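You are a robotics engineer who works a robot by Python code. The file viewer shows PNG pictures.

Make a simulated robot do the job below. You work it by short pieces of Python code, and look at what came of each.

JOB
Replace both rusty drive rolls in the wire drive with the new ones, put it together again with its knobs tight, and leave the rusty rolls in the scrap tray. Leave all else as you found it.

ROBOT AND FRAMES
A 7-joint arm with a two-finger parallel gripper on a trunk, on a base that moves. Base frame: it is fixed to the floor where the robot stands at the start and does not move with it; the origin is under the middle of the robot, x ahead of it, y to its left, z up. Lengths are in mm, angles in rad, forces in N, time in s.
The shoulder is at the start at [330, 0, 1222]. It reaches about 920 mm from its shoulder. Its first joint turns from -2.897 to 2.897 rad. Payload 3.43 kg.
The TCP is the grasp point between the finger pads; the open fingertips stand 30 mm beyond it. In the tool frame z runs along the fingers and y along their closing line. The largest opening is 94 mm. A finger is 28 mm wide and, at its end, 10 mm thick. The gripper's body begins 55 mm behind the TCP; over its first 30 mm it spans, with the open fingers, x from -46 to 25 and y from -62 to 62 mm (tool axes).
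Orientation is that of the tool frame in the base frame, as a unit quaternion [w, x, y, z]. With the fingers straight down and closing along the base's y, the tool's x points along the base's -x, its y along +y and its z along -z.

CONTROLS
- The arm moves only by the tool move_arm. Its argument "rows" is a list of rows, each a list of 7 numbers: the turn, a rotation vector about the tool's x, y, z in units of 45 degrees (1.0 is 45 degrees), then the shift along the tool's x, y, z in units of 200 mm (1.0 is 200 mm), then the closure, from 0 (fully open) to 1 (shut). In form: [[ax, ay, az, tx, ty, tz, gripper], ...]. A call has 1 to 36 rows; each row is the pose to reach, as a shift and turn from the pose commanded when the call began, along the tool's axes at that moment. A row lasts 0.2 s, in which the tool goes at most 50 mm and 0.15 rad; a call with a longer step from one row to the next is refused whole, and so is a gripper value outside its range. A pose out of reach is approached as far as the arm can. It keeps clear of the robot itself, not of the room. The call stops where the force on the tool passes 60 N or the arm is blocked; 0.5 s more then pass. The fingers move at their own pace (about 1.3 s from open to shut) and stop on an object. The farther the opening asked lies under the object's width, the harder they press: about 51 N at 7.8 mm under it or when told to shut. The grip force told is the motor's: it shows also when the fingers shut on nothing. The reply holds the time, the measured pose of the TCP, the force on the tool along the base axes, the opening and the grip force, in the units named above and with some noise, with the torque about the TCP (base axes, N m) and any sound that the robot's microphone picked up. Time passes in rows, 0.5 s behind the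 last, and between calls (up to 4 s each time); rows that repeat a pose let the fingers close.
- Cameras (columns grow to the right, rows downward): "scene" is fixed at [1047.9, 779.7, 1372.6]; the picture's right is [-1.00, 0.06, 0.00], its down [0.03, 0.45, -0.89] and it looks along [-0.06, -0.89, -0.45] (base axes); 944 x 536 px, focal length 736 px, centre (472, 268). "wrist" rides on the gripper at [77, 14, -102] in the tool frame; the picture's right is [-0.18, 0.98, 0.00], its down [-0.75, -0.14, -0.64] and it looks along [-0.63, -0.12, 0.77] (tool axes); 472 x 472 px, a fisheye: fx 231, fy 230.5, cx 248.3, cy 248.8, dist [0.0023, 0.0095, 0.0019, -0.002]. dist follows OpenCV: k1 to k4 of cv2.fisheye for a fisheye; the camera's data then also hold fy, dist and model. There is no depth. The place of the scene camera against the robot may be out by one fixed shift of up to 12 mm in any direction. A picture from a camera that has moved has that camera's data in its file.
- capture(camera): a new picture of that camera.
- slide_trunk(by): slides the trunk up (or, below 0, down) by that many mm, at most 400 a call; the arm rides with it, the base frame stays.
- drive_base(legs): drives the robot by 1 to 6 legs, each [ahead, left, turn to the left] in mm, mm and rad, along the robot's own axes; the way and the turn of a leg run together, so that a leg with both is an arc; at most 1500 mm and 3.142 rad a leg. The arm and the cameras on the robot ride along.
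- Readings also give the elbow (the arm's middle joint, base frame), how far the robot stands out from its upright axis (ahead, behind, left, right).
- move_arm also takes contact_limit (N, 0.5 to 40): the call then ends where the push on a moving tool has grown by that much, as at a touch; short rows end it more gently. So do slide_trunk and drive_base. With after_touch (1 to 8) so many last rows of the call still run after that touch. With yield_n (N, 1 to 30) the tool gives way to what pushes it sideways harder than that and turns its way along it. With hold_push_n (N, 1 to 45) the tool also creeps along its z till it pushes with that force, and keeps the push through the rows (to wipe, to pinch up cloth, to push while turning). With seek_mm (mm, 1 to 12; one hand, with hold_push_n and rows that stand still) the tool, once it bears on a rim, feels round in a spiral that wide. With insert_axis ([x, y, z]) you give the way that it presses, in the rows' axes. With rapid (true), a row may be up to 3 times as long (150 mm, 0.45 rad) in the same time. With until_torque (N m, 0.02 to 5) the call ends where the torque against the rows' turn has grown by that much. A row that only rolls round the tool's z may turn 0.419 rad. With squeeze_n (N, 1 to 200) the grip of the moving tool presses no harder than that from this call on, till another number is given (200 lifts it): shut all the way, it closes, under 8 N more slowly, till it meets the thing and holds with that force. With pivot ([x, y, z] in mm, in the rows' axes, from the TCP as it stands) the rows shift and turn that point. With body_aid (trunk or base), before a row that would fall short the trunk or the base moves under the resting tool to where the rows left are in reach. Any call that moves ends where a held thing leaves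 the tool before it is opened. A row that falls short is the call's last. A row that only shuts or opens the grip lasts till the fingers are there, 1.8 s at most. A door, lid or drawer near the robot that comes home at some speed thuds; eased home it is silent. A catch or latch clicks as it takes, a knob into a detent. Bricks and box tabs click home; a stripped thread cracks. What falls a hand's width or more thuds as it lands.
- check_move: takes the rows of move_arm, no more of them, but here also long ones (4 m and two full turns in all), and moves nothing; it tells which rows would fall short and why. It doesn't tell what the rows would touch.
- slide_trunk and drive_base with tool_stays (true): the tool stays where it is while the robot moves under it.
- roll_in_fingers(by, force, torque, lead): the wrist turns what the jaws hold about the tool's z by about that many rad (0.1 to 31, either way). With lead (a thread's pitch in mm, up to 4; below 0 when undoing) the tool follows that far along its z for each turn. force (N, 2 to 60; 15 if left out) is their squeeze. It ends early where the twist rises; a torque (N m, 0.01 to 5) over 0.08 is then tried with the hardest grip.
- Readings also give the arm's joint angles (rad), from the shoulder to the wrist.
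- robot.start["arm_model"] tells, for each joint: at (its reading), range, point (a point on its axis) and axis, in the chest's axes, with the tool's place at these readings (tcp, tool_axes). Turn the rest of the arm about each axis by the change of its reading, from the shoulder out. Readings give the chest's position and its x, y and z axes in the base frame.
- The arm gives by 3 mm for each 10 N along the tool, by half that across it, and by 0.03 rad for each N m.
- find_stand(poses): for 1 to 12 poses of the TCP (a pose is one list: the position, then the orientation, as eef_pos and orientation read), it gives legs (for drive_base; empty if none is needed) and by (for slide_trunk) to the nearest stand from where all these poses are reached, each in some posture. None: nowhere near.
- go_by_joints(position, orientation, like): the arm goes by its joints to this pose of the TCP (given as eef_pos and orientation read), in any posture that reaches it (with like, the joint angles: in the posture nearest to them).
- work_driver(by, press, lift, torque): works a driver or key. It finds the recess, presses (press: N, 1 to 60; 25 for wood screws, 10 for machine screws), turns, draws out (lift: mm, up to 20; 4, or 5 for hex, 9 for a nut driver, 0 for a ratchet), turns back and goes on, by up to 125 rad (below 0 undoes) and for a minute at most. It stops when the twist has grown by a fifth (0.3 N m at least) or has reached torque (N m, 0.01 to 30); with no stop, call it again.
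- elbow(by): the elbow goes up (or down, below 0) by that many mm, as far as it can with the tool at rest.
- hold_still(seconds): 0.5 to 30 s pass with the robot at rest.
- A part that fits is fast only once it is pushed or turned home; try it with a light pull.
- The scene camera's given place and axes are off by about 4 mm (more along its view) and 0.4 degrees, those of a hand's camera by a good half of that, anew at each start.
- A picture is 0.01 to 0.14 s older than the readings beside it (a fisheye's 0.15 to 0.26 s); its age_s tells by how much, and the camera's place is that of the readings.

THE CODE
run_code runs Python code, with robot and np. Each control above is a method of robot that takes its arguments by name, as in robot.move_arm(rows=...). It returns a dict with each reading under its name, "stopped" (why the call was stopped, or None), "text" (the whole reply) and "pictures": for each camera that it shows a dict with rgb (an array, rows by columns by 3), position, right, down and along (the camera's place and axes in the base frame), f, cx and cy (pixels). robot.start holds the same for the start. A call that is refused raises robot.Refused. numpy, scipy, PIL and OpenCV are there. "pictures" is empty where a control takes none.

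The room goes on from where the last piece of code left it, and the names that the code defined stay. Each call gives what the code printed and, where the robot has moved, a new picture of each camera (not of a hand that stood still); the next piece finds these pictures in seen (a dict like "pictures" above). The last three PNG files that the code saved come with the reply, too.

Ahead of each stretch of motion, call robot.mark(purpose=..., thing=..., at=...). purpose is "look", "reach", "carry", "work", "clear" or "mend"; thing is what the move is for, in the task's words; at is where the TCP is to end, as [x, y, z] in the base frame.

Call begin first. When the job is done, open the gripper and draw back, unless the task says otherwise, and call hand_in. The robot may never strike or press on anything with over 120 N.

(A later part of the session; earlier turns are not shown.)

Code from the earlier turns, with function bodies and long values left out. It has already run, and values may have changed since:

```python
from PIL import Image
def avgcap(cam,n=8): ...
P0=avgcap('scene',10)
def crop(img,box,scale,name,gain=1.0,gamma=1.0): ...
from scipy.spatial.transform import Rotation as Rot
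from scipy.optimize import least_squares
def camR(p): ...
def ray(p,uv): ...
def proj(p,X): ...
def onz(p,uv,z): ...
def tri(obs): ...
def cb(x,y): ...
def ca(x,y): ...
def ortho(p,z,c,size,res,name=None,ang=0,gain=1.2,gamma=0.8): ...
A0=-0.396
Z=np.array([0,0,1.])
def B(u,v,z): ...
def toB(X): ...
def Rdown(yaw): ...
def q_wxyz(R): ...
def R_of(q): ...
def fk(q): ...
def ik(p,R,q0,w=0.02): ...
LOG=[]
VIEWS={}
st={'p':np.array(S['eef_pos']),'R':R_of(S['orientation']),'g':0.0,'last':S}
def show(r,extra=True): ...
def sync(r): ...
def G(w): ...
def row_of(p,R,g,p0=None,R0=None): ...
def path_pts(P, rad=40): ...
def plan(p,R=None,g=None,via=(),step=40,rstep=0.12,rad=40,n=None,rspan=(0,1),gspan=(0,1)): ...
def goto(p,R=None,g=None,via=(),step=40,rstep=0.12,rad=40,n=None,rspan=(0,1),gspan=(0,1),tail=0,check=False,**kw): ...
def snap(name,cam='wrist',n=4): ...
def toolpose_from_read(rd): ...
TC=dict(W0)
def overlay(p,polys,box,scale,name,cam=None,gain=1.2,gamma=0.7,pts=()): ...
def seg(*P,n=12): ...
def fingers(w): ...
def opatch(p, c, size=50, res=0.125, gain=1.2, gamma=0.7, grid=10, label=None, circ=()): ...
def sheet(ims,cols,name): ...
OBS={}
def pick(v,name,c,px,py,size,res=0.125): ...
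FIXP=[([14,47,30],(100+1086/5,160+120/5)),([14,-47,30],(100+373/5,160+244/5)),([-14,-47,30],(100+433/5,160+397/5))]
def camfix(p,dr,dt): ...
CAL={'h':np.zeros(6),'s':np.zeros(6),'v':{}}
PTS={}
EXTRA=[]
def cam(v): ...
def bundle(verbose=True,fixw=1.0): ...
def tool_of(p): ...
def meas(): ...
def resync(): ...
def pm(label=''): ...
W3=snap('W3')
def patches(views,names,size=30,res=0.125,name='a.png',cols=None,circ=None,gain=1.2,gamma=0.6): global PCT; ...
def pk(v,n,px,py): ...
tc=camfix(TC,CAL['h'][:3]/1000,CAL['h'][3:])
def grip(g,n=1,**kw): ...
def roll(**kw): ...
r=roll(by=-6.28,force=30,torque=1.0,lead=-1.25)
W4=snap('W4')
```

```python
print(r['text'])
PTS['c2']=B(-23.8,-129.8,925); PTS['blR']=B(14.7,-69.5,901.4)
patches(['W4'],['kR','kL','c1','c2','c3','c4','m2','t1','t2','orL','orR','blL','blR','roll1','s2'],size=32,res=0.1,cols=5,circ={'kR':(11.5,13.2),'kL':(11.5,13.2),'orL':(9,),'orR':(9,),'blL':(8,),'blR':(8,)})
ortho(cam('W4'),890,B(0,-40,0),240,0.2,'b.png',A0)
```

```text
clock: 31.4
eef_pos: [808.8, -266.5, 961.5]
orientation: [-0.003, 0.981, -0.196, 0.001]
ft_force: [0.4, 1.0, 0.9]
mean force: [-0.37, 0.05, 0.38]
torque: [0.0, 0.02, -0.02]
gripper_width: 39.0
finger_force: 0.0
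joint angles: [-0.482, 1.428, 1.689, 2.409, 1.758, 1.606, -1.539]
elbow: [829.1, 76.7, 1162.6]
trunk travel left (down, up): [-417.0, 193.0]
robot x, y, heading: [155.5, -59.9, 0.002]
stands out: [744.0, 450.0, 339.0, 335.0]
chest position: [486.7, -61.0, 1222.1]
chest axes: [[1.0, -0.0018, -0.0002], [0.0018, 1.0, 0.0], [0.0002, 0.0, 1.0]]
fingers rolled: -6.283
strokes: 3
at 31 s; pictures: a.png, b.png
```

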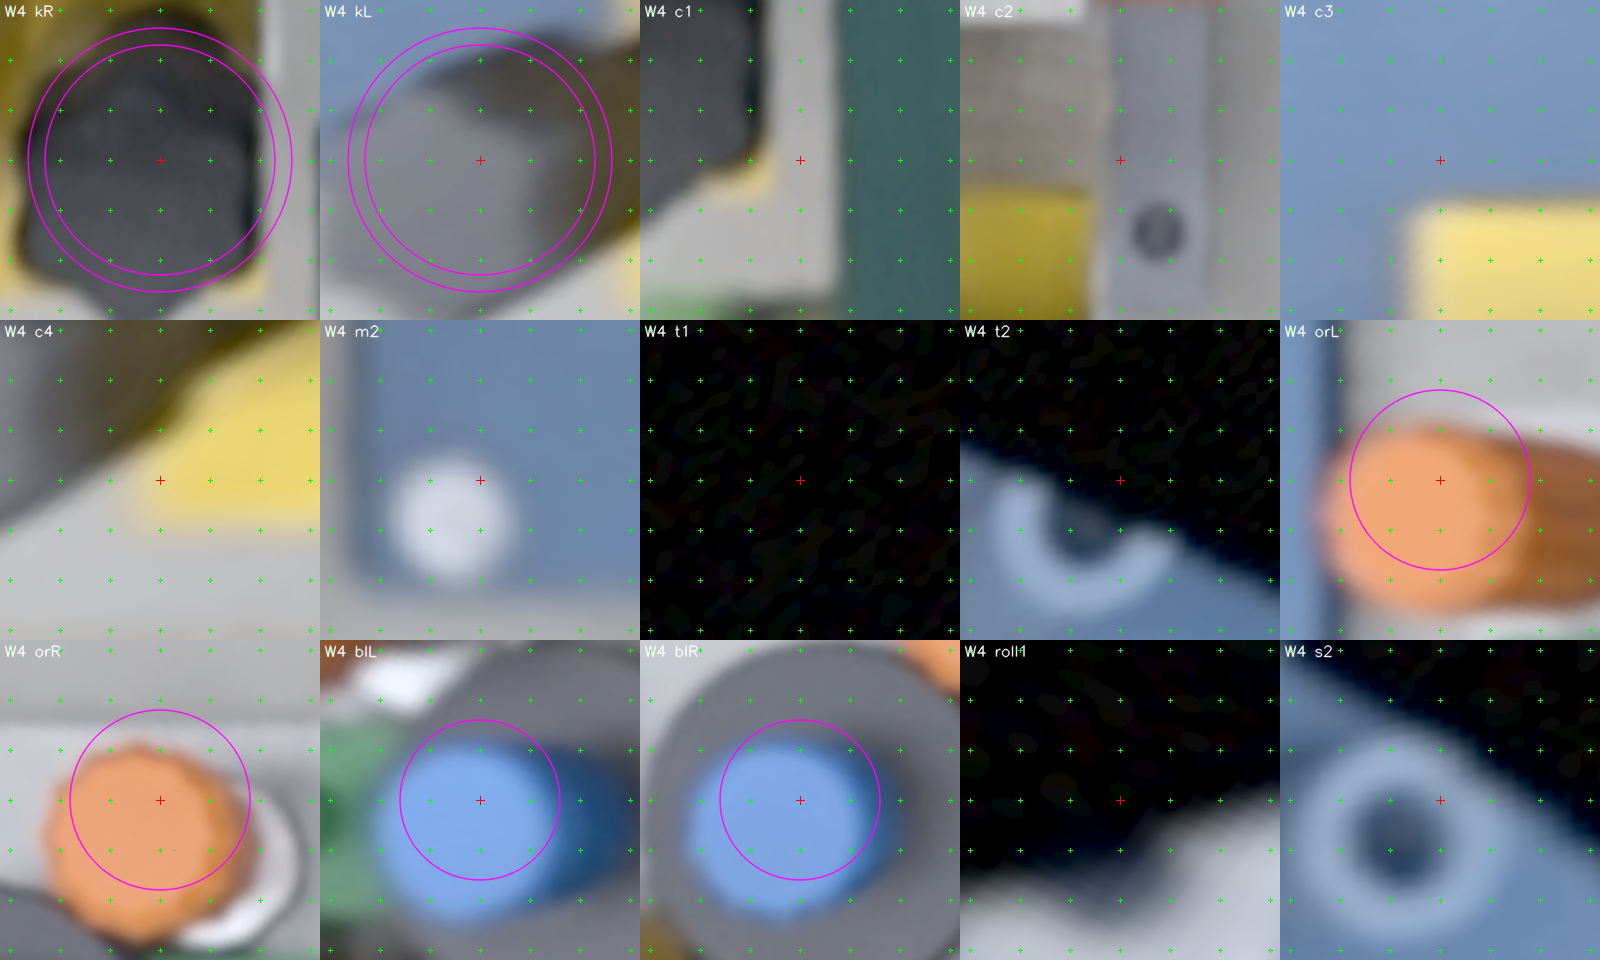

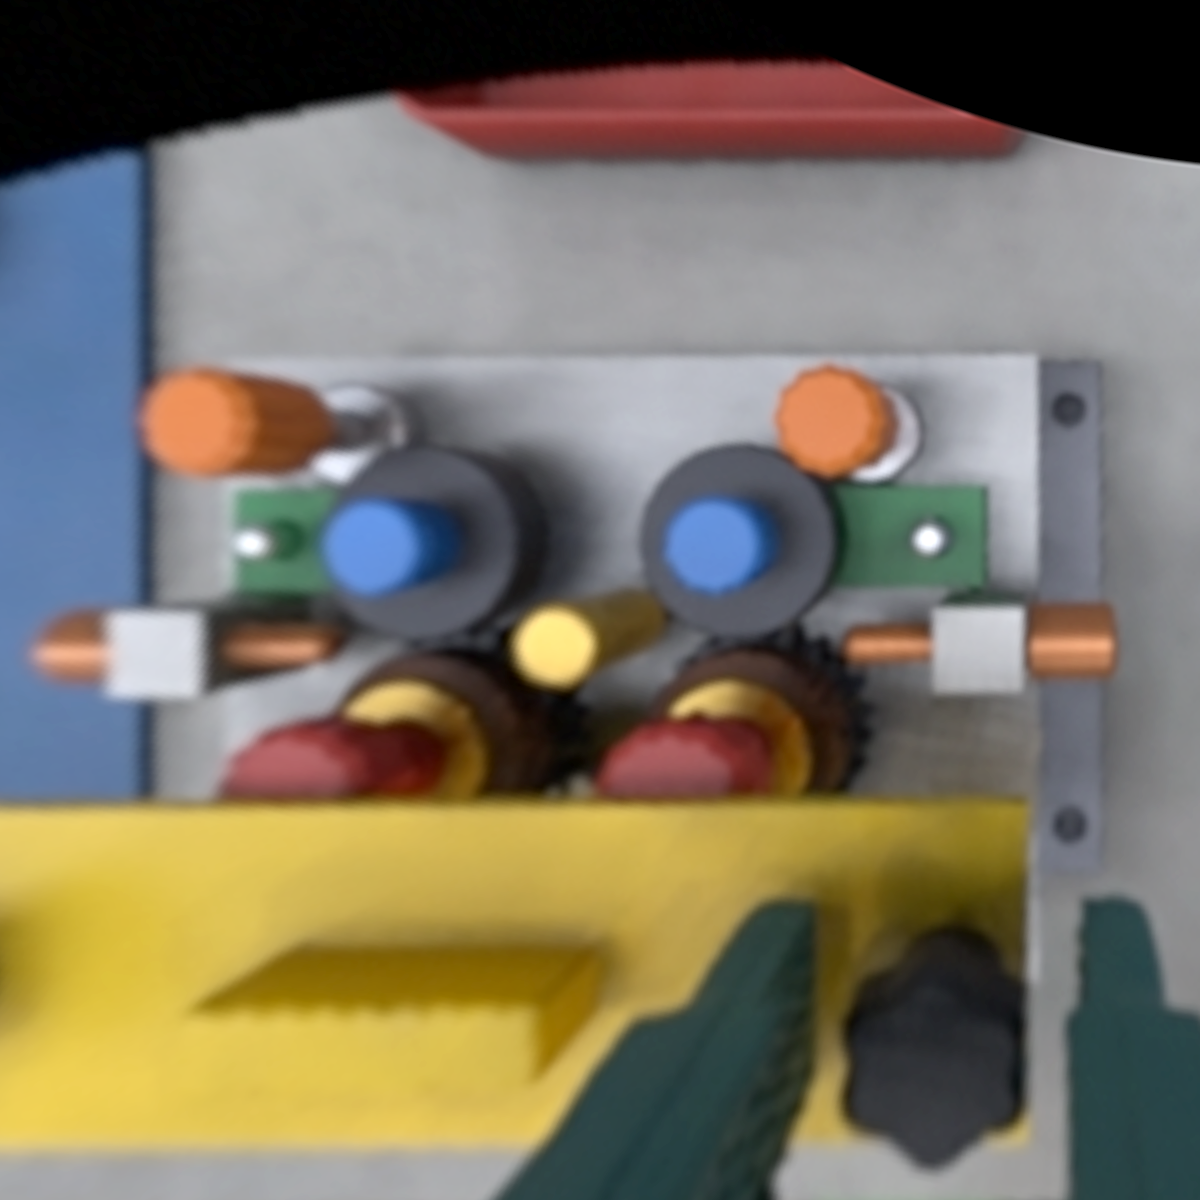

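```python
for n,q in {'c1':(774,203),'c3':(1409,203),'c4':(141,528),'m2':(452,520),'t2':(1085,523),'orL':(1404,521),'orR':(128,843),'blL':(461,835),'blR':(773,833),'s2':(1398,840)}.items(): pk('W4',n,*q)
import inspect
def bundle(verbose=True,fixw=1.0,sp=0.9,sr=2.0):
    from collections import Counter
    cnt=Counter(n for v,n in OBS); names=[n for n in cnt if cnt[n]>=2 or n in FORCE]
    keys=[k for k in OBS if k[1] in names]
    wv=sorted({v for v,n in keys if VIEWS[v].get('model')=='fisheye'})
    X0=np.array([PTS[n] if n in PTS else tri([(cam(v),OBS[(v,m)]) for v,m in keys if m==n])[0] for n in names])
    byv={}
    for v,n in keys: byv.setdefault(v,[]).append(n)
    uvs={v:np.array([OBS[(v,n)] for n in ns]) for v,ns in byv.items()}
    pri={}
    for v in wv:
        p=VIEWS[v]; pri[v]=np.zeros(6)
        if 'read' in p:
            tp,tR=tool_of(p); d=np.array(p['read']['eef_pos'])-tp
            if np.linalg.norm(d)<5: pri[v][3:]=0.5*camR(p).T@d
    def unpack(x):
        CAL['h']=x[:6];CAL['s']=x[6:12];CAL['v']={v:x[12+6*i:18+6*i] for i,v in enumerate(wv)}
        return dict(zip(names,x[12+6*len(wv):].reshape(-1,3)))
    def f(x):
        P=unpack(x); res=[]
        for v,ns in byv.items():
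            res.append(((proj(cam(v),np.array([P[n] for n in ns]))-uvs[v])/(0.25 if v in wv else 0.5)).ravel())
        res.append(x[:6]/[4,4,4,2,2,2]); res.append(x[6:12]/[7,7,7,8,8,10])
        for v in wv: res.append((CAL['v'][v]-pri[v])/[sr,sr,sr,sp,sp,sp])
        tc=camfix(TC,x[:3]/1000,x[3:6])
        for X,uv in FIXP: res.append(fixw*(proj(tc,X)-uv)/1.2)
        for fn in EXTRA: res.append(np.atleast_1d(fn(P)))
        return np.concatenate(res)
    x0=np.r_[CAL['h'],CAL['s'],np.concatenate([CAL['v'].get(v,np.zeros(6)) for v in wv]),X0.ravel()]
    s=least_squares(f,x0,loss='soft_l1',f_scale=2,max_nfev=25); P=unpack(s.x); PTS.update({k:v.copy() for k,v in P.items()})
    cov=np.linalg.pinv(s.jac.T@s.jac); sd=np.sqrt(np.diag(cov))
    print('hand',CAL['h'],sd[:6],'\nscene',CAL['s'],'cost',round(s.cost,1),len(s.fun)-len(s.x))
    if verbose:
        for i,n in enumerate(names):
            if verbose is True or n in verbose:
                print(n,toB(P[n]),{v:np.round(proj(cam(v),P[n])-OBS[(v,n)],1).tolist() for v,m in keys if m==n})
    for v in (wv if verbose is True else wv[-3:]):
        p,R=true_tool(v); print(v,'TCP',toB(p),np.round((R*Rdown(0).inv()).as_rotvec(),4).tolist(),'corr',CAL['v'][v].round(1).tolist())
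def tcam(): return camfix(TC,CAL['h'][:3]/1000,CAL['h'][3:])
def true_tool(v):
    c=cam(v); t=tcam(); R=Rot.from_matrix(camR(c)@camR(t).T); return c['position']-R.apply(t['position']),R
FORCE=set()
bundle()
PTS['kR2']=PTS['kR']+Z*1.0
patches(['W3','W4'],['kR','kR2'],size=36,res=0.06,cols=2,circ={'kR':(11.5,13.2),'kR2':(11.5,13.2)},gamma=0.45)
```

```text
hand [ 0.26 -1.38 -0.68  2.02 -0.99 -1.79] [1.61 1.93 2.29 0.52 0.6  1.1 ] 
scene [  0.48   0.65  -7.06  -3.26   1.4  -22.97] cost 32.1 103
s1 [ -30.75 -439.74  818.24] {'W0': [0.0, -0.1], 'W1': [-0.0, 0.0], 'W2': [0.0, 0.0], 'P0': [-0.0, -0.0], 'W3': [-0.0, -0.0]}
s2 [  34.12 -370.02  817.75] {'W0': [0.1, -0.1], 'W1': [-0.1, -0.1], 'W2': [0.2, 0.1], 'P0': [0.3, 0.0], 'W4': [0.1, -0.0]}
s3 [  34.13 -434.4   818.3 ] {'W1': [0.0, 0.0], 'W2': [-0.1, -0.1], 'P0': [-0.2, -0.1], 'W3': [0.0, -0.0]}
t1 [  88.72 -319.69  843.91] {'W0': [-0.0, 0.1], 'W1': [0.0, -0.0], 'W2': [-0.2, -0.0], 'P0': [0.0, -0.1], 'W3': [0.2, -0.0]}
t2 [  88.51 -259.95  844.25] {'W0': [0.0, -0.3], 'W1': [0.0, 0.1], 'P0': [-0.0, -0.3], 'W4': [0.0, -0.0]}
kR [ -52.57 -115.73  947.97] {'W2': [0.0, 0.2], 'W1': [0.3, 0.2], 'P0': [-0.1, 0.1], 'W3': [-0.1, -0.2]}
kL [-52.77  44.85 947.93] {'W2': [-0.1, 0.2], 'W1': [0.2, 0.1], 'P0': [-0.4, -0.5], 'W3': [0.0, -0.2]}
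m1 [-135.77 -476.59  803.93] {'W0': [-0.2, 0.1], 'W1': [0.1, -0.1], 'W2': [0.1, -0.1], 'W3': [-0.1, 0.0]}
m2 [-137.18 -225.05  804.9 ] {'W0': [0.3, 0.1], 'W1': [-0.1, -0.0], 'W2': [-0.1, -0.0], 'P0': [-0.1, 0.3], 'W3': [-0.2, 0.0], 'W4': [-0.2, -0.1]}
n1 [-139.24  154.22  803.79] {'W1': [-0.0, -0.0], 'W2': [0.0, 0.1], 'P0': [0.1, 0.0]}
c1 [ -79.8  -128.33  926.24] {'W0': [-0.2, 0.5], 'W1': [-0.0, 0.0], 'W2': [-0.1, -0.3], 'P0': [0.4, 0.4], 'W3': [0.2, 0.1], 'W4': [0.1, -0.0]}
c3 [-24.86  59.14 925.86] {'W1': [-0.2, -0.2], 'W2': [0.2, -0.0], 'P0': [-0.5, -0.3], 'W4': [0.1, -0.0]}
c4 [-80.02  58.42 926.01] {'W1': [-0.3, -0.1], 'W2': [-0.1, -0.2], 'P0': [0.4, -0.1], 'W3': [-0.1, 0.1], 'W4': [-0.4, 0.0]}
orR [ 37.57 -91.36 911.42] {'W0': [-0.1, -0.4], 'W2': [0.4, 0.1], 'P0': [0.3, -0.3], 'W4': [0.1, -0.0]}
orL [ 37.36  21.84 910.59] {'W2': [0.2, -0.0], 'P0': [-0.1, -0.0], 'W3': [0.0, 0.1], 'W4': [0.2, -0.0]}
blL [ 14.37  -2.64 901.33] {'W2': [-0.3, 0.0], 'P0': [-0.4, 0.4], 'W4': [-0.1, 0.1]}
roll1 [103.5  211.43 815.73] {'W1': [0.1, -0.0], 'W2': [-0.1, -0.0], 'P0': [0.3, 0.3], 'W3': [0.1, 0.2]}
W0 TCP [-259.44 -287.75 1237.27] [-0.0017, 0.0009, 0.3949] corr [1.0, 0.1, 0.6, 0.7, 0.3, 0.2]
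W1 TCP [ -92.51 -283.62 1237.75] [-0.0017, 0.0011, 0.3939] corr [0.6, -0.7, -1.0, 0.2, -0.1, 0.2]
W2 TCP [ -53.16 -121.24 1030.36] [-0.0017, 0.0047, 0.003] corr [0.2, 0.9, -0.1, 0.9, -0.5, -0.5]
W3 TCP [ -50.52 -115.82  963.24] [-0.0034, -0.0042, 0.001] corr [-1.3, 1.1, -0.4, 0.8, -0.2, 0.3]
W4 TCP [ -51.17 -116.15  961.96] [0.0064, 0.0101, -3.1415] corr [0.5, -1.1, 0.9, 0.2, -1.7, -1.4]
at 31 s; pictures: a.png
```

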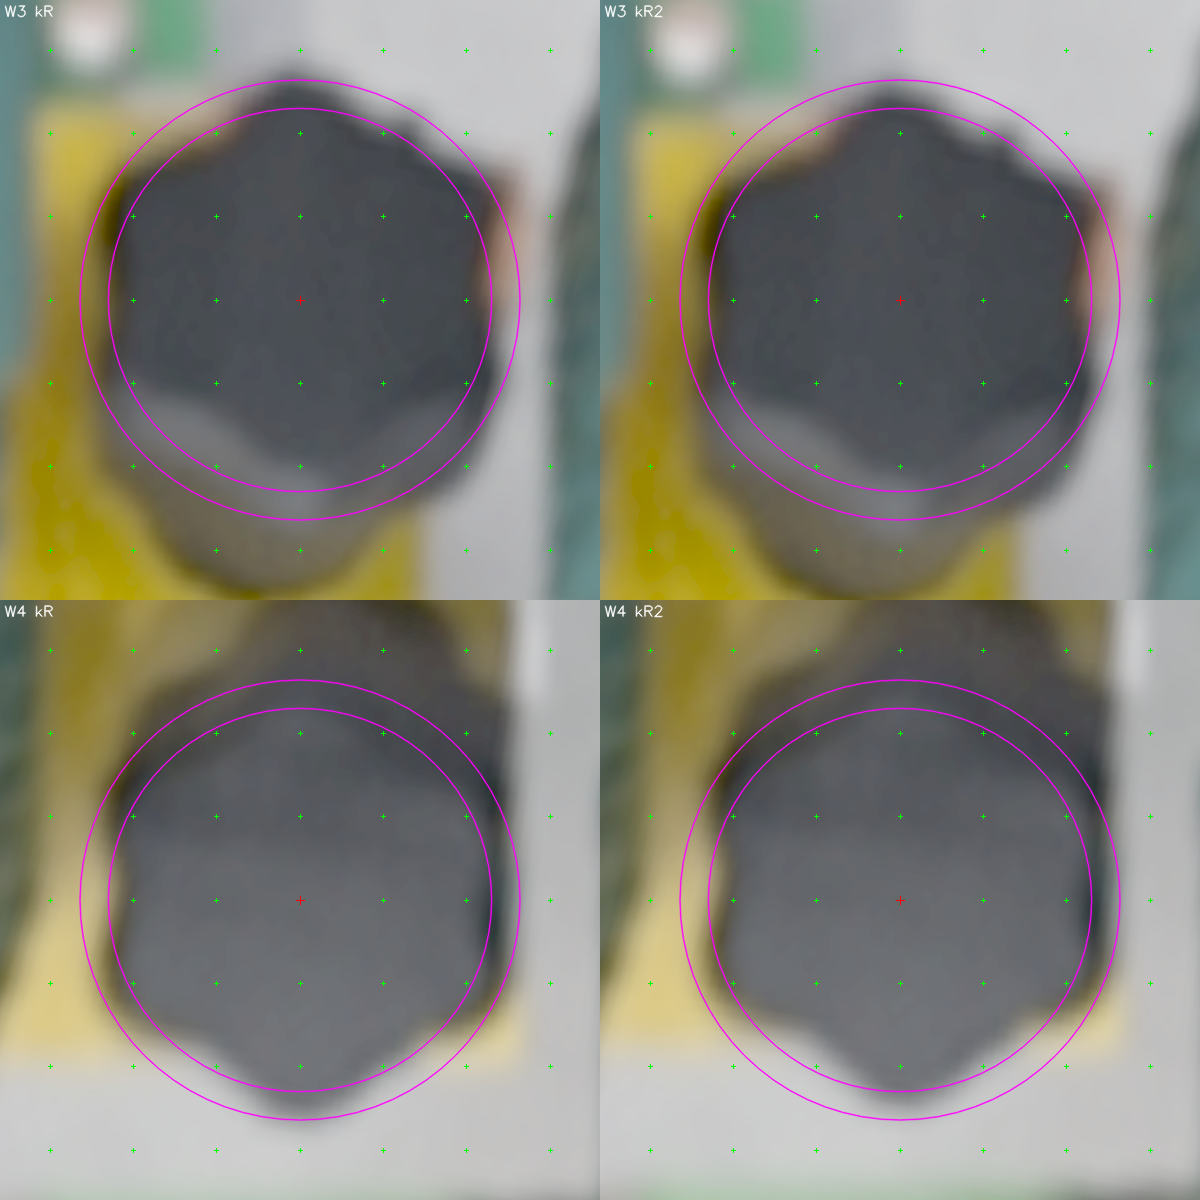

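```python
def ease(total,maxstep,nmin=1):
    n=nmin
    while True:
        t=(np.arange(n)+0.5)/n; v=np.sin(np.minimum(1,np.minimum(t,1-t)*n/2.0)*np.pi/2); f=np.cumsum(v)/v.sum()
        if abs(total)*v.max()/v.sum()<=maxstep: return f
        n+=1
def rollrows(a0,a1,g,z0=0,z1=0,maxstep=0.41,xy=(0,0)):
    return [[0,0,(a0+(a1-a0)*x)/(np.pi/4),xy[0]/200,xy[1]/200,(z0+(z1-z0)*x)/200,g] for x in ease(a1-a0,maxstep)]
def mv(rows,**kw):
    r=robot.move_arm(rows=rows,**kw); st['last']=r; st['g']=rows[-1][6]; show(r); LOG.append({k:v for k,v in r.items() if k!='pictures'})
    if not r['stopped']:
        l=np.array(rows[-1]); st['p']=st['p']+st['R'].apply(l[3:6]*200); st['R']=st['R']*Rot.from_rotvec(l[:3]*np.pi/4)
    else: sync(r)
    return r
st['p'],st['R']=true_tool('W4'); st['R']=Rdown(np.pi)
robot.mark(purpose='work',thing='right black knob',at=B(-52,-116,963).tolist())
rows=rollrows(0,4.19,G(36)); rows.append(rows[-1][:6]+[1.0])
r=mv(rows,squeeze_n=35); pm()
```

```text
t=35.1 B=[ -50.93 -115.92  963.4 ] rot=[0.008, -0.002, -1.049] F=[-1.6, -0.1, 0.4] T=[-0.03, -0.03, -0.03] w=24.9 gf=33.1 stop=None
    joint angles: [-0.445, 1.674, 1.815, 2.41, 1.686, 1.339, 2.618]
    joints allow a turn about the tool's z of: [0.349, -5.76]
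   cam-based TCP  [ -52.06 -116.31  963.01] [0.0074, -0.0001, -1.0494]
at 35 s; pictures: scene, wrist
```

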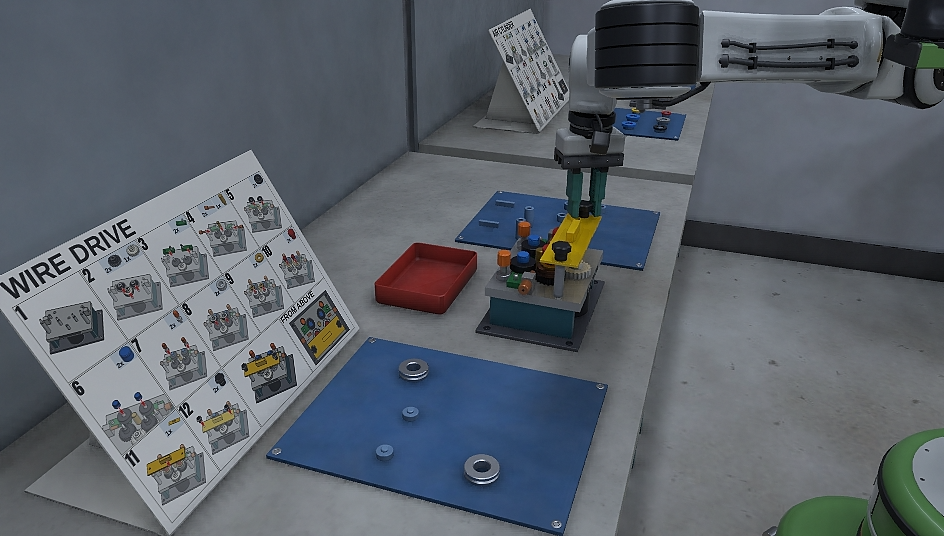

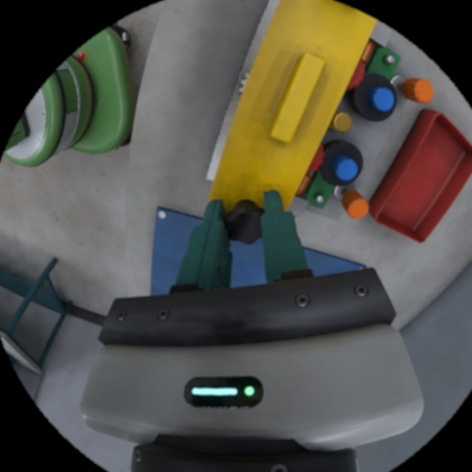

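```python
W5=snap('W5'); P5=snap('P5','scene',8)
a=P0['rgb'][192:228,570:600]; b=P5['rgb'][192:228,570:600]
im=np.concatenate([a,b],1); im=(255*(np.clip(im*1.3/255,0,1))**0.6).astype(np.uint8)
Image.fromarray(im).resize((60*24,36*24),Image.NEAREST).save('a.png')
for P in (P0,P5): print(P['rgb'][198:222,583:586].mean((1,2)).round(0))
crop(W5['rgb'],(170,130,340,300),6,'b.png',1.2,0.6)
```

```text
[114. 121. 131.  21.  42.  43.  43.  42.  48.  40.  20.  24.  22.  23.  19.  19.  18.  23.  24.  13.   1. 126. 105. 106.]
[114. 137.  45.  16.  26.  27.  23.  38.  43.  16.  17.  20.  18.  19.  15.  16.  17.  20.  19.   4.  70.  70.  71.  71.]
at 35 s; pictures: a.png, b.png
```

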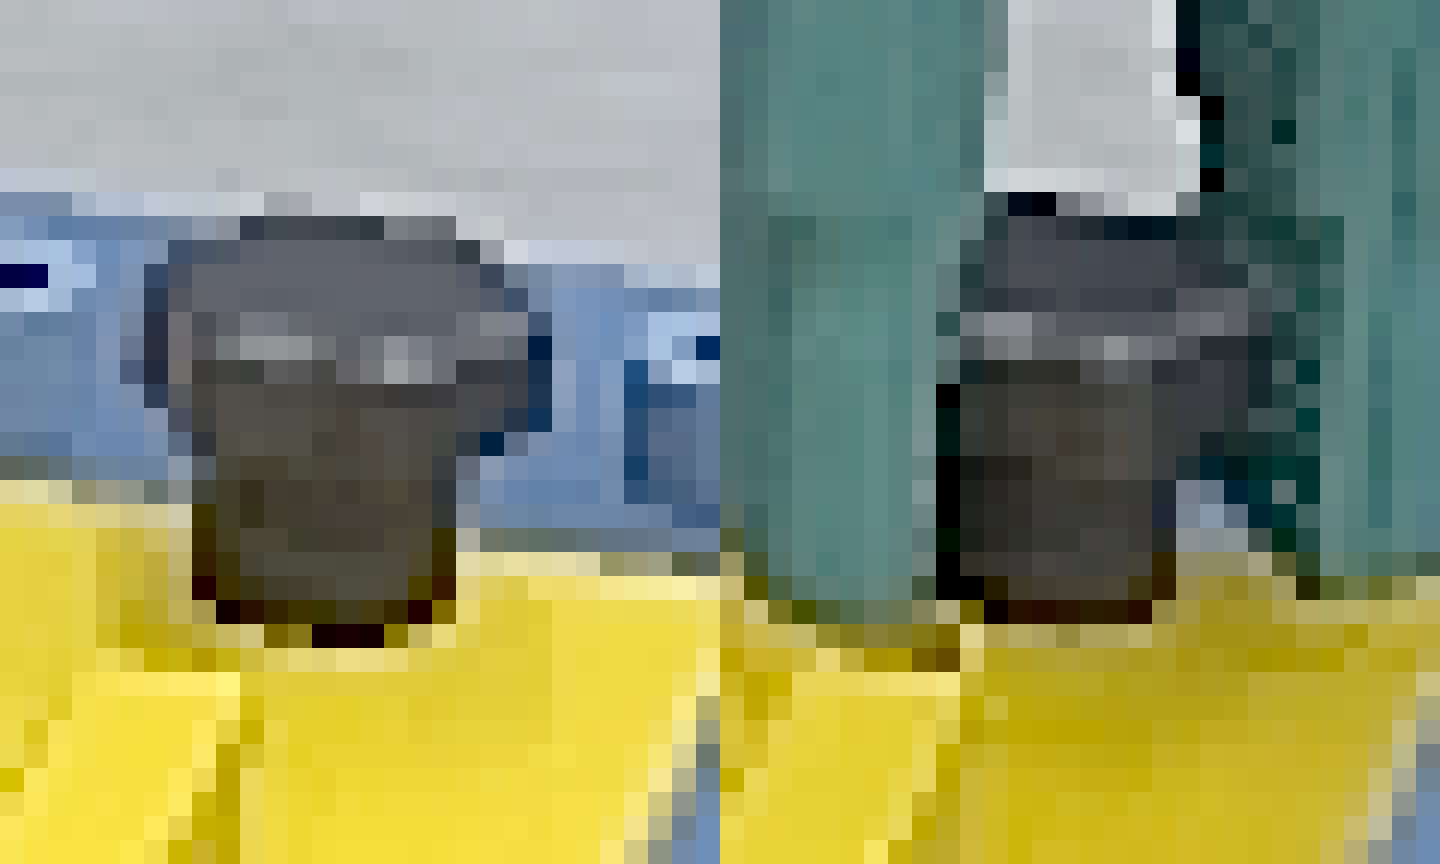

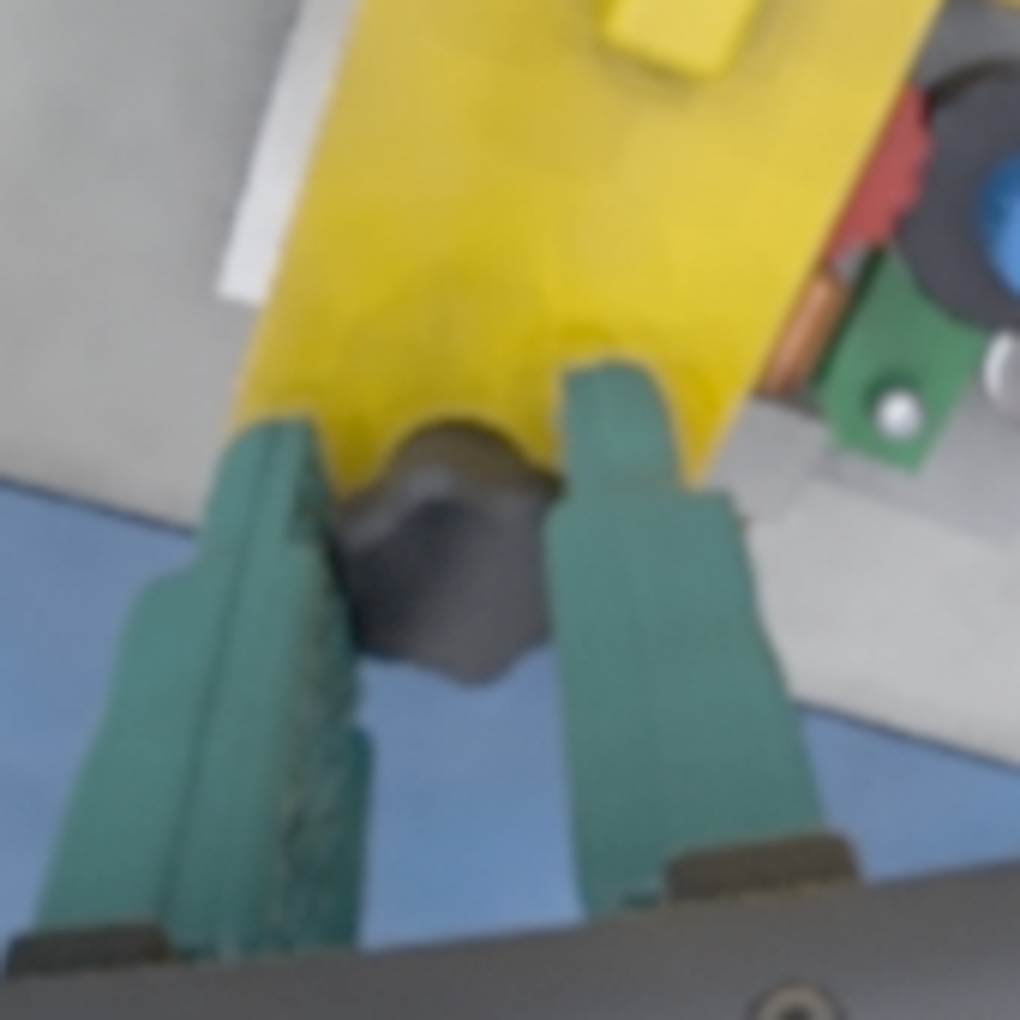

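```python
robot.mark(purpose='work',thing='right black knob',at=B(-52,-116,965).tolist())
rows=rollrows(0,-4.71,1.0,0,-1.9); rows+= [rows[-1]]*2
try: r=mv(rows)
except robot.Refused as e: print('refused',e)
pm()
```

```text
t=38.3 B=[ -51.62 -115.55  964.5 ] rot=[0.006, 0.004, -2.614] F=[-0.5, 4.5, -2.5] T=[-0.17, 0.09, 0.02] w=24.9 gf=32.3 stop=None
    mean force: [-0.63, 2.65, -2.29]
    joint angles: [-0.485, 1.403, 1.667, 2.412, 1.758, 1.639, -2.059]
    joints allow a turn about the tool's z of: [5.061, -0.873]
   cam-based TCP  [ -52.89 -115.71  964.69] [0.0067, 0.003, -2.6168]
at 38 s; pictures: scene, wrist
```

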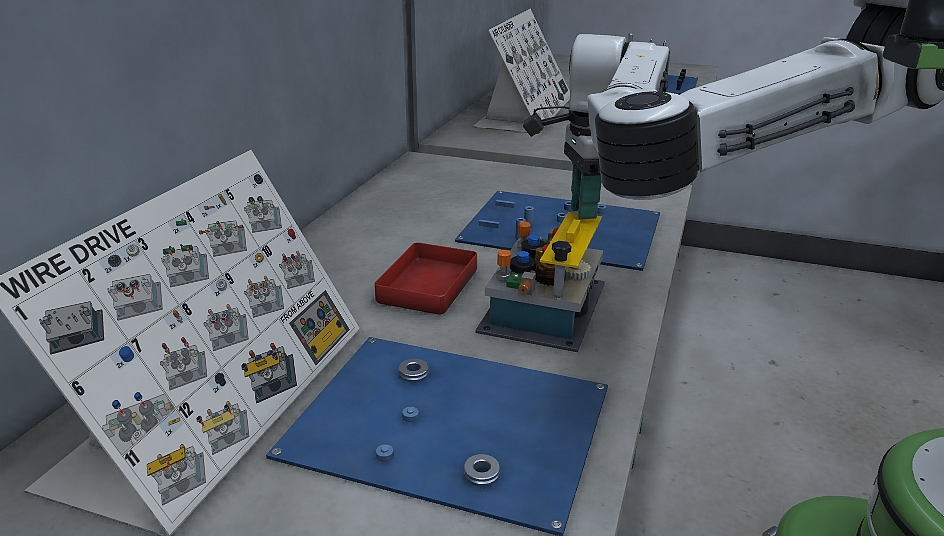

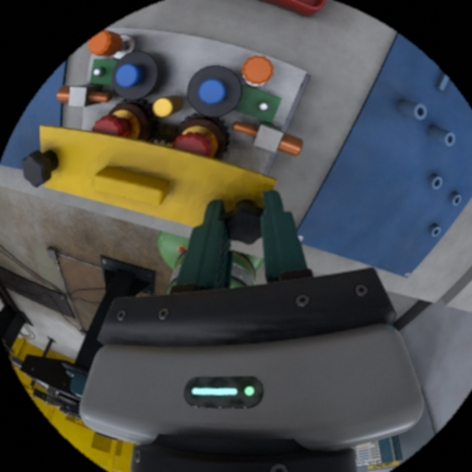

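```python
W6=snap('W6')
robot.mark(purpose='work',thing='right black knob',at=B(-52,-116,970).tolist())
r=roll(by=-31,force=25,lead=-1.0); pm()
W7=snap('W7'); P7=snap('P7','scene'); crop(P7['rgb'],(545,160,625,240),10,'b.png',1.2,0.7)
```

```text
t=107.1 B=[ -51.63 -116.32  972.2 ] rot=[0.006, 0.004, -1.916] F=[0.6, 0.2, 0.3] T=[0.03, -0.05, 0.01] w=25.0 gf=22.6 stop=it has come off its thread and is still held
    joint angles: [-0.468, 1.56, 1.721, 2.414, 1.689, 1.485, -2.784]
    fingers rolled: -16.406
    strokes: 6
    stopped: it has come off its thread and is still held
   cam-based TCP  [ -50.69 -117.49  971.81] [0.0057, 0.0028, -1.9147]
at 107 s; pictures: scene, wrist, b.png
```

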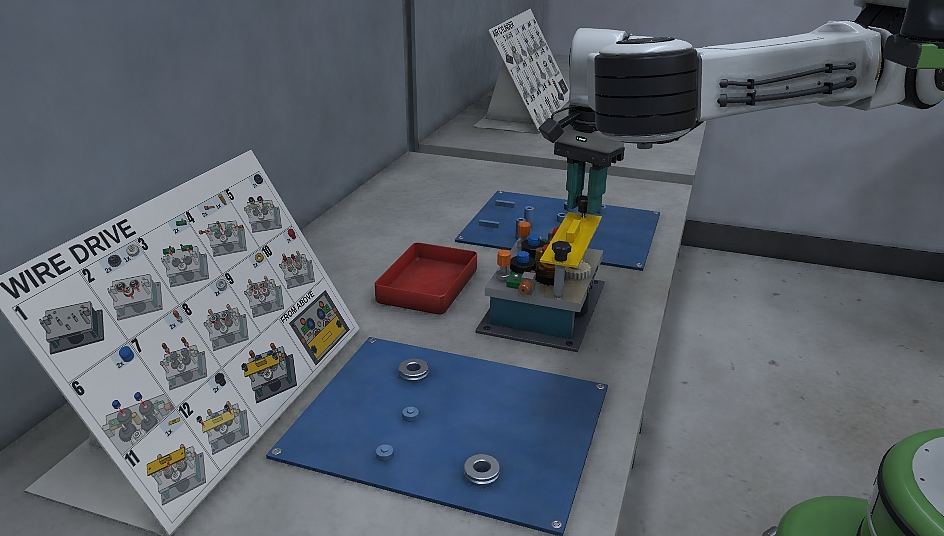

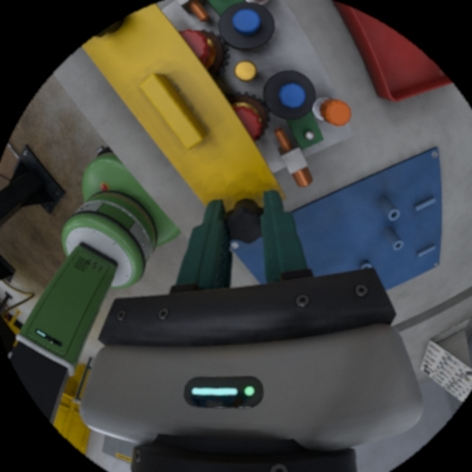

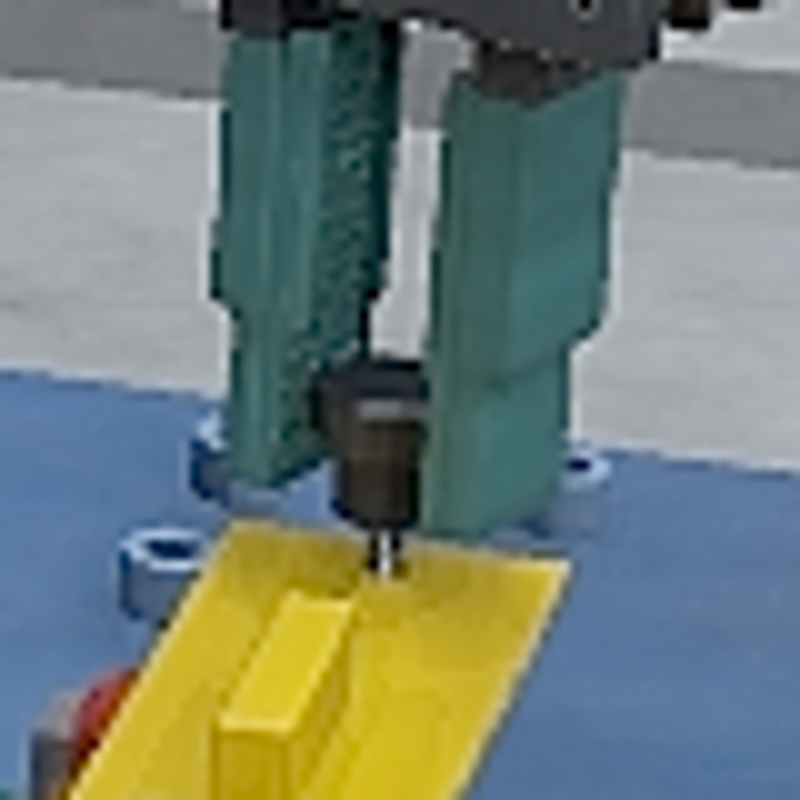

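```python
def avgpose(n=None):
    p,R=meas(); e=np.array(st['last']['eef_pos']); return (p+e)/2,R
def yaw_of(R): 
    x=R.apply([-1,0,0]); return (np.arctan2(x[1],x[0])-A0+np.pi)%(2*np.pi)-np.pi
def rebase(keep_tilt=True):
    p,R=avgpose(); st['p']=p; st['R']=Rdown(yaw_of(R)) if keep_tilt else R
rebase(); st['g']=1.0
tgt=st['p']+Z*30
robot.mark(purpose='carry',thing='right black knob',at=tgt.tolist())
r=goto(tgt,step=12,squeeze_n=25)
W8=snap('W8'); P8=snap('P8','scene'); crop(P8['rgb'],(545,150,625,230),10,'b.png',1.2,0.7); crop(W8['rgb'],(170,130,340,300),6,'a.png',1.2,0.6)
```

```text
t=108.1 B=[ -52.61 -116.29 1002.  ] rot=[0.003, 0.004, -1.916] F=[-0.7, 0.5, -0.6] T=[-0.02, 0.01, -0.01] w=25.0 gf=22.5 stop=None
    joint angles: [-0.471, 1.606, 1.637, 2.424, 1.599, 1.504, -2.784]
    joints allow a turn about the tool's z of: [5.76, -0.175]
    err [-1.45  0.61 -0.01]
at 108 s; pictures: scene, wrist, b.png, a.png
```

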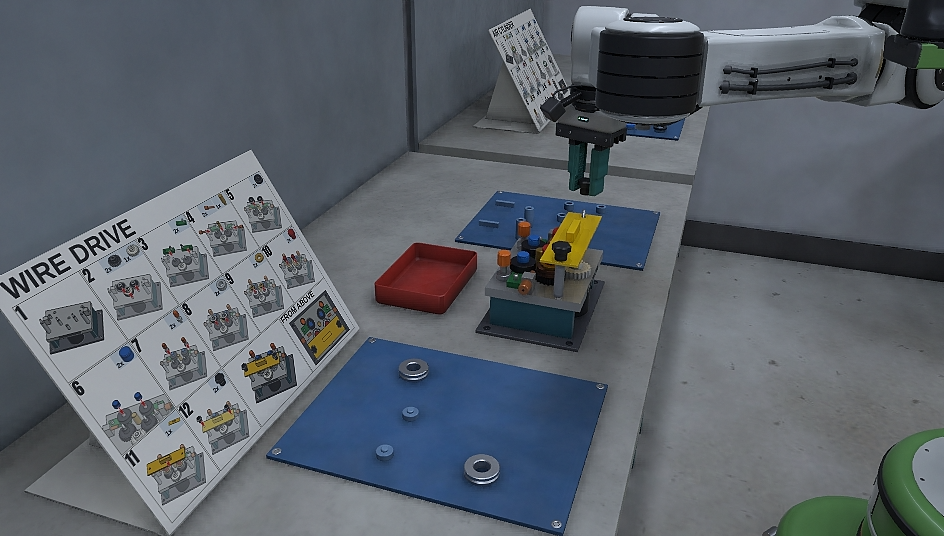

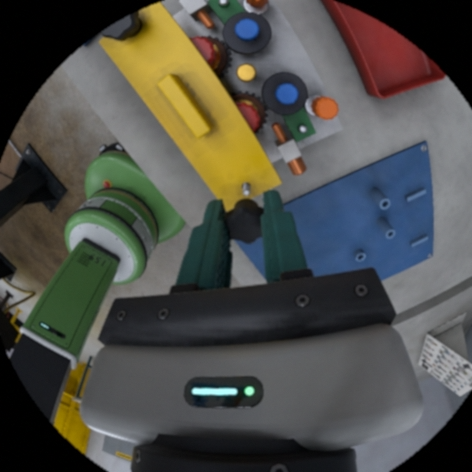

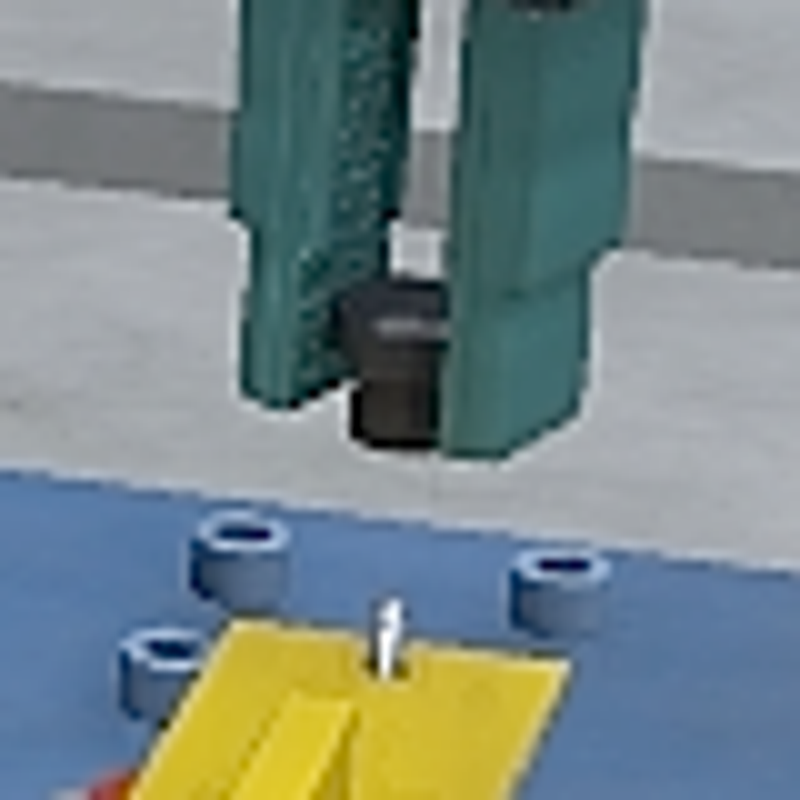

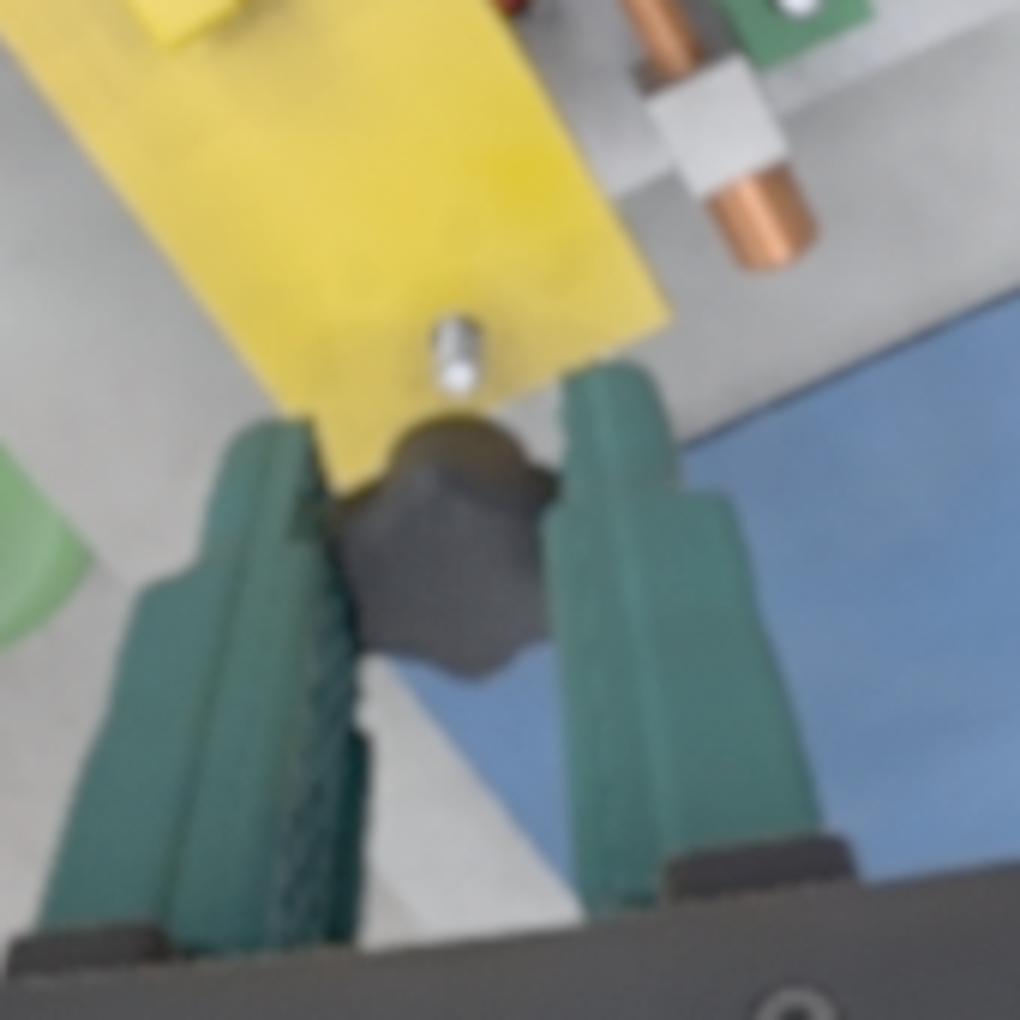

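```python
def plan(p,R=None,g=None,via=(),step=40,rstep=0.13,rad=40,n=None,rspan=(0,1),gspan=(0,1),dyaw=None):
    g=st['g'] if g is None else g
    if dyaw is not None:   # signed turn about the vertical, may pass pi
        rv=np.array([0,0,dyaw]); R=Rot.from_rotvec(rv)*st['R']
    else:
        R=st['R'] if R is None else R; rv=(R*st['R'].inv()).as_rotvec()
    D=path_pts([st['p']]+list(via)+[p],rad); s=np.r_[0,np.cumsum(np.linalg.norm(np.diff(D,axis=0),axis=1))]; L=s[-1]
    ang=np.linalg.norm(rv)/(rspan[1]-rspan[0])
    def prof(n):
        t=(np.arange(n)+0.5)/n; v=np.minimum(1,np.minimum(t,1-t)/min(0.3,3.0/n)); v=np.sin(v*np.pi/2); return np.cumsum(v)/v.sum(),v.max()/v.sum()
    if n is None:
        n=1
        while prof(n)[1]*L>step or prof(n)[1]*ang>rstep: n+=1
    f=prof(n)[0]; rows=[]; Ri=st['R'].inv()
    for x in f:
        q=np.array([np.interp(x*L,s,D[:,k]) for k in range(3)]) if L>1e-6 else np.asarray(p,float)
        xr=np.clip((x-rspan[0])/(rspan[1]-rspan[0]),0,1); xg=np.clip((x-gspan[0])/(gspan[1]-gspan[0]),0,1)
        rows.append(list(Ri.apply(rv*xr)/(np.pi/4))+list(Ri.apply(q-st['p'])/200)+[float(st['g']+(g-st['g'])*xg)])
    return rows,R,g
def goto(p,R=None,g=None,via=(),step=40,rstep=0.13,rad=40,n=None,rspan=(0,1),gspan=(0,1),tail=0,check=False,dyaw=None,**kw):
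    rows,R,g=plan(p,R,g,via,step,rstep,rad,n,rspan,gspan,dyaw); rows+= [rows[-1]]*tail
    c=robot.check_move(rows=rows)
    if check or 'every row is in reach' not in c['text']:
        print(len(rows),c['text'])
        if not check: raise RuntimeError('not in reach')
        return c
    r=robot.move_arm(rows=rows,**kw); st['g']=g; st['last']=r
    if r['stopped'] or any(k in kw for k in('hold_push_n','yield_n')):
        pp,_=avgpose(); st['p']=pp; st['R']=R
    else: st['p']=np.array(p,float); st['R']=R
    show(r); print('    err',toB(avgpose()[0])-toB(p)); LOG.append({k:v for k,v in r.items() if k!='pictures'}); return r
y0=yaw_of(st['R'])+2*np.pi; print(y0)
tgt=B(-100,-265,847)
robot.mark(purpose='carry',thing='right black knob',at=B(-100,-265,839).tolist())
r=goto(tgt,dyaw=np.pi-y0,via=[B(-95,-255,1002)],rad=90,rspan=(0,0.9))
r=goto(B(-100,-265,831),step=4,contact_limit=3)
W9=snap('W9')
```

```text
4.368487937075211
t=111.2 B=[ -98.65 -261.81  848.6 ] rot=[0.002, -0.004, 3.139] F=[-0.3, 0.7, 0.3] T=[-0.04, -0.05, -0.03] w=25.0 gf=22.1 stop=None
    joint angles: [-0.028, 1.405, 2.025, 2.255, 1.995, 1.337, -1.918]
    joints allow a turn about the tool's z of: [5.236, -1.396]
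    err [0.92 2.98 0.91]
t=112.4 B=[ -99.79 -263.48  843.  ] rot=[0.002, -0.004, 3.139] F=[-0.1, 0.3, 0.8] T=[0.04, -0.01, 0.01] w=25.0 gf=22.0 stop=stopped in row 3: the force on the tool changed by as much as was asked; the commanded pose now lies on the row's line, as far along as the tool got
    joint angles: [-0.023, 1.396, 2.032, 2.248, 2.004, 1.335, -1.92]
    joints allow a turn about the tool's z of: [5.236, -1.396]
    stopped in row 3: the force on the tool changed by as much as was asked; the commanded pose now lies on the row's line, as far along as the tool got
    err [ 0.13  0.93 11.5 ]
at 112 s; pictures: scene, wrist
```

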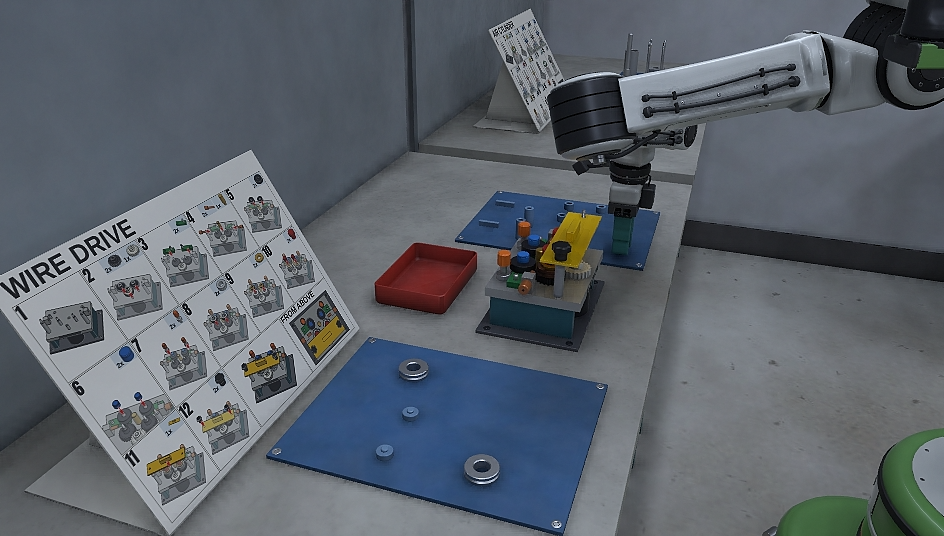

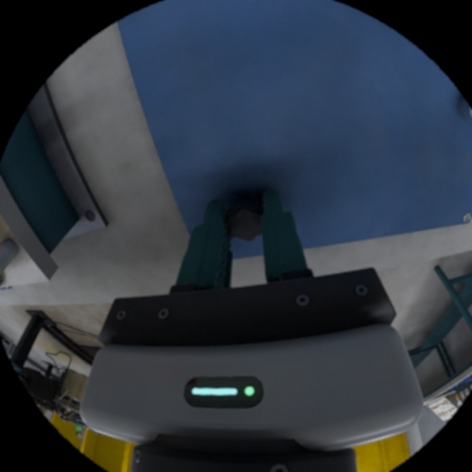

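```python
r=goto(st['p']-Z*1.5,n=1,tail=2)
print(r['elbow'],toB(r['elbow']))
```

```text
t=113.0 B=[ -99.79 -263.48  843.  ] rot=[0.006, -0.004, 3.139] F=[0.0, -0.1, 4.3] T=[0.06, 0.05, 0.0] w=25.0 gf=21.6 stop=None
    mean force: [-0.28, 0.69, 4.1]
    joint angles: [-0.024, 1.396, 2.032, 2.248, 2.004, 1.335, -1.92]
    joints allow a turn about the tool's z of: [5.236, -1.396]
    err [-0.01 -0.01  1.51]
[849.9, -87.4, 1141.0] [ -81.94   66.11 1141.  ]
at 113 s; pictures: scene, wrist
```

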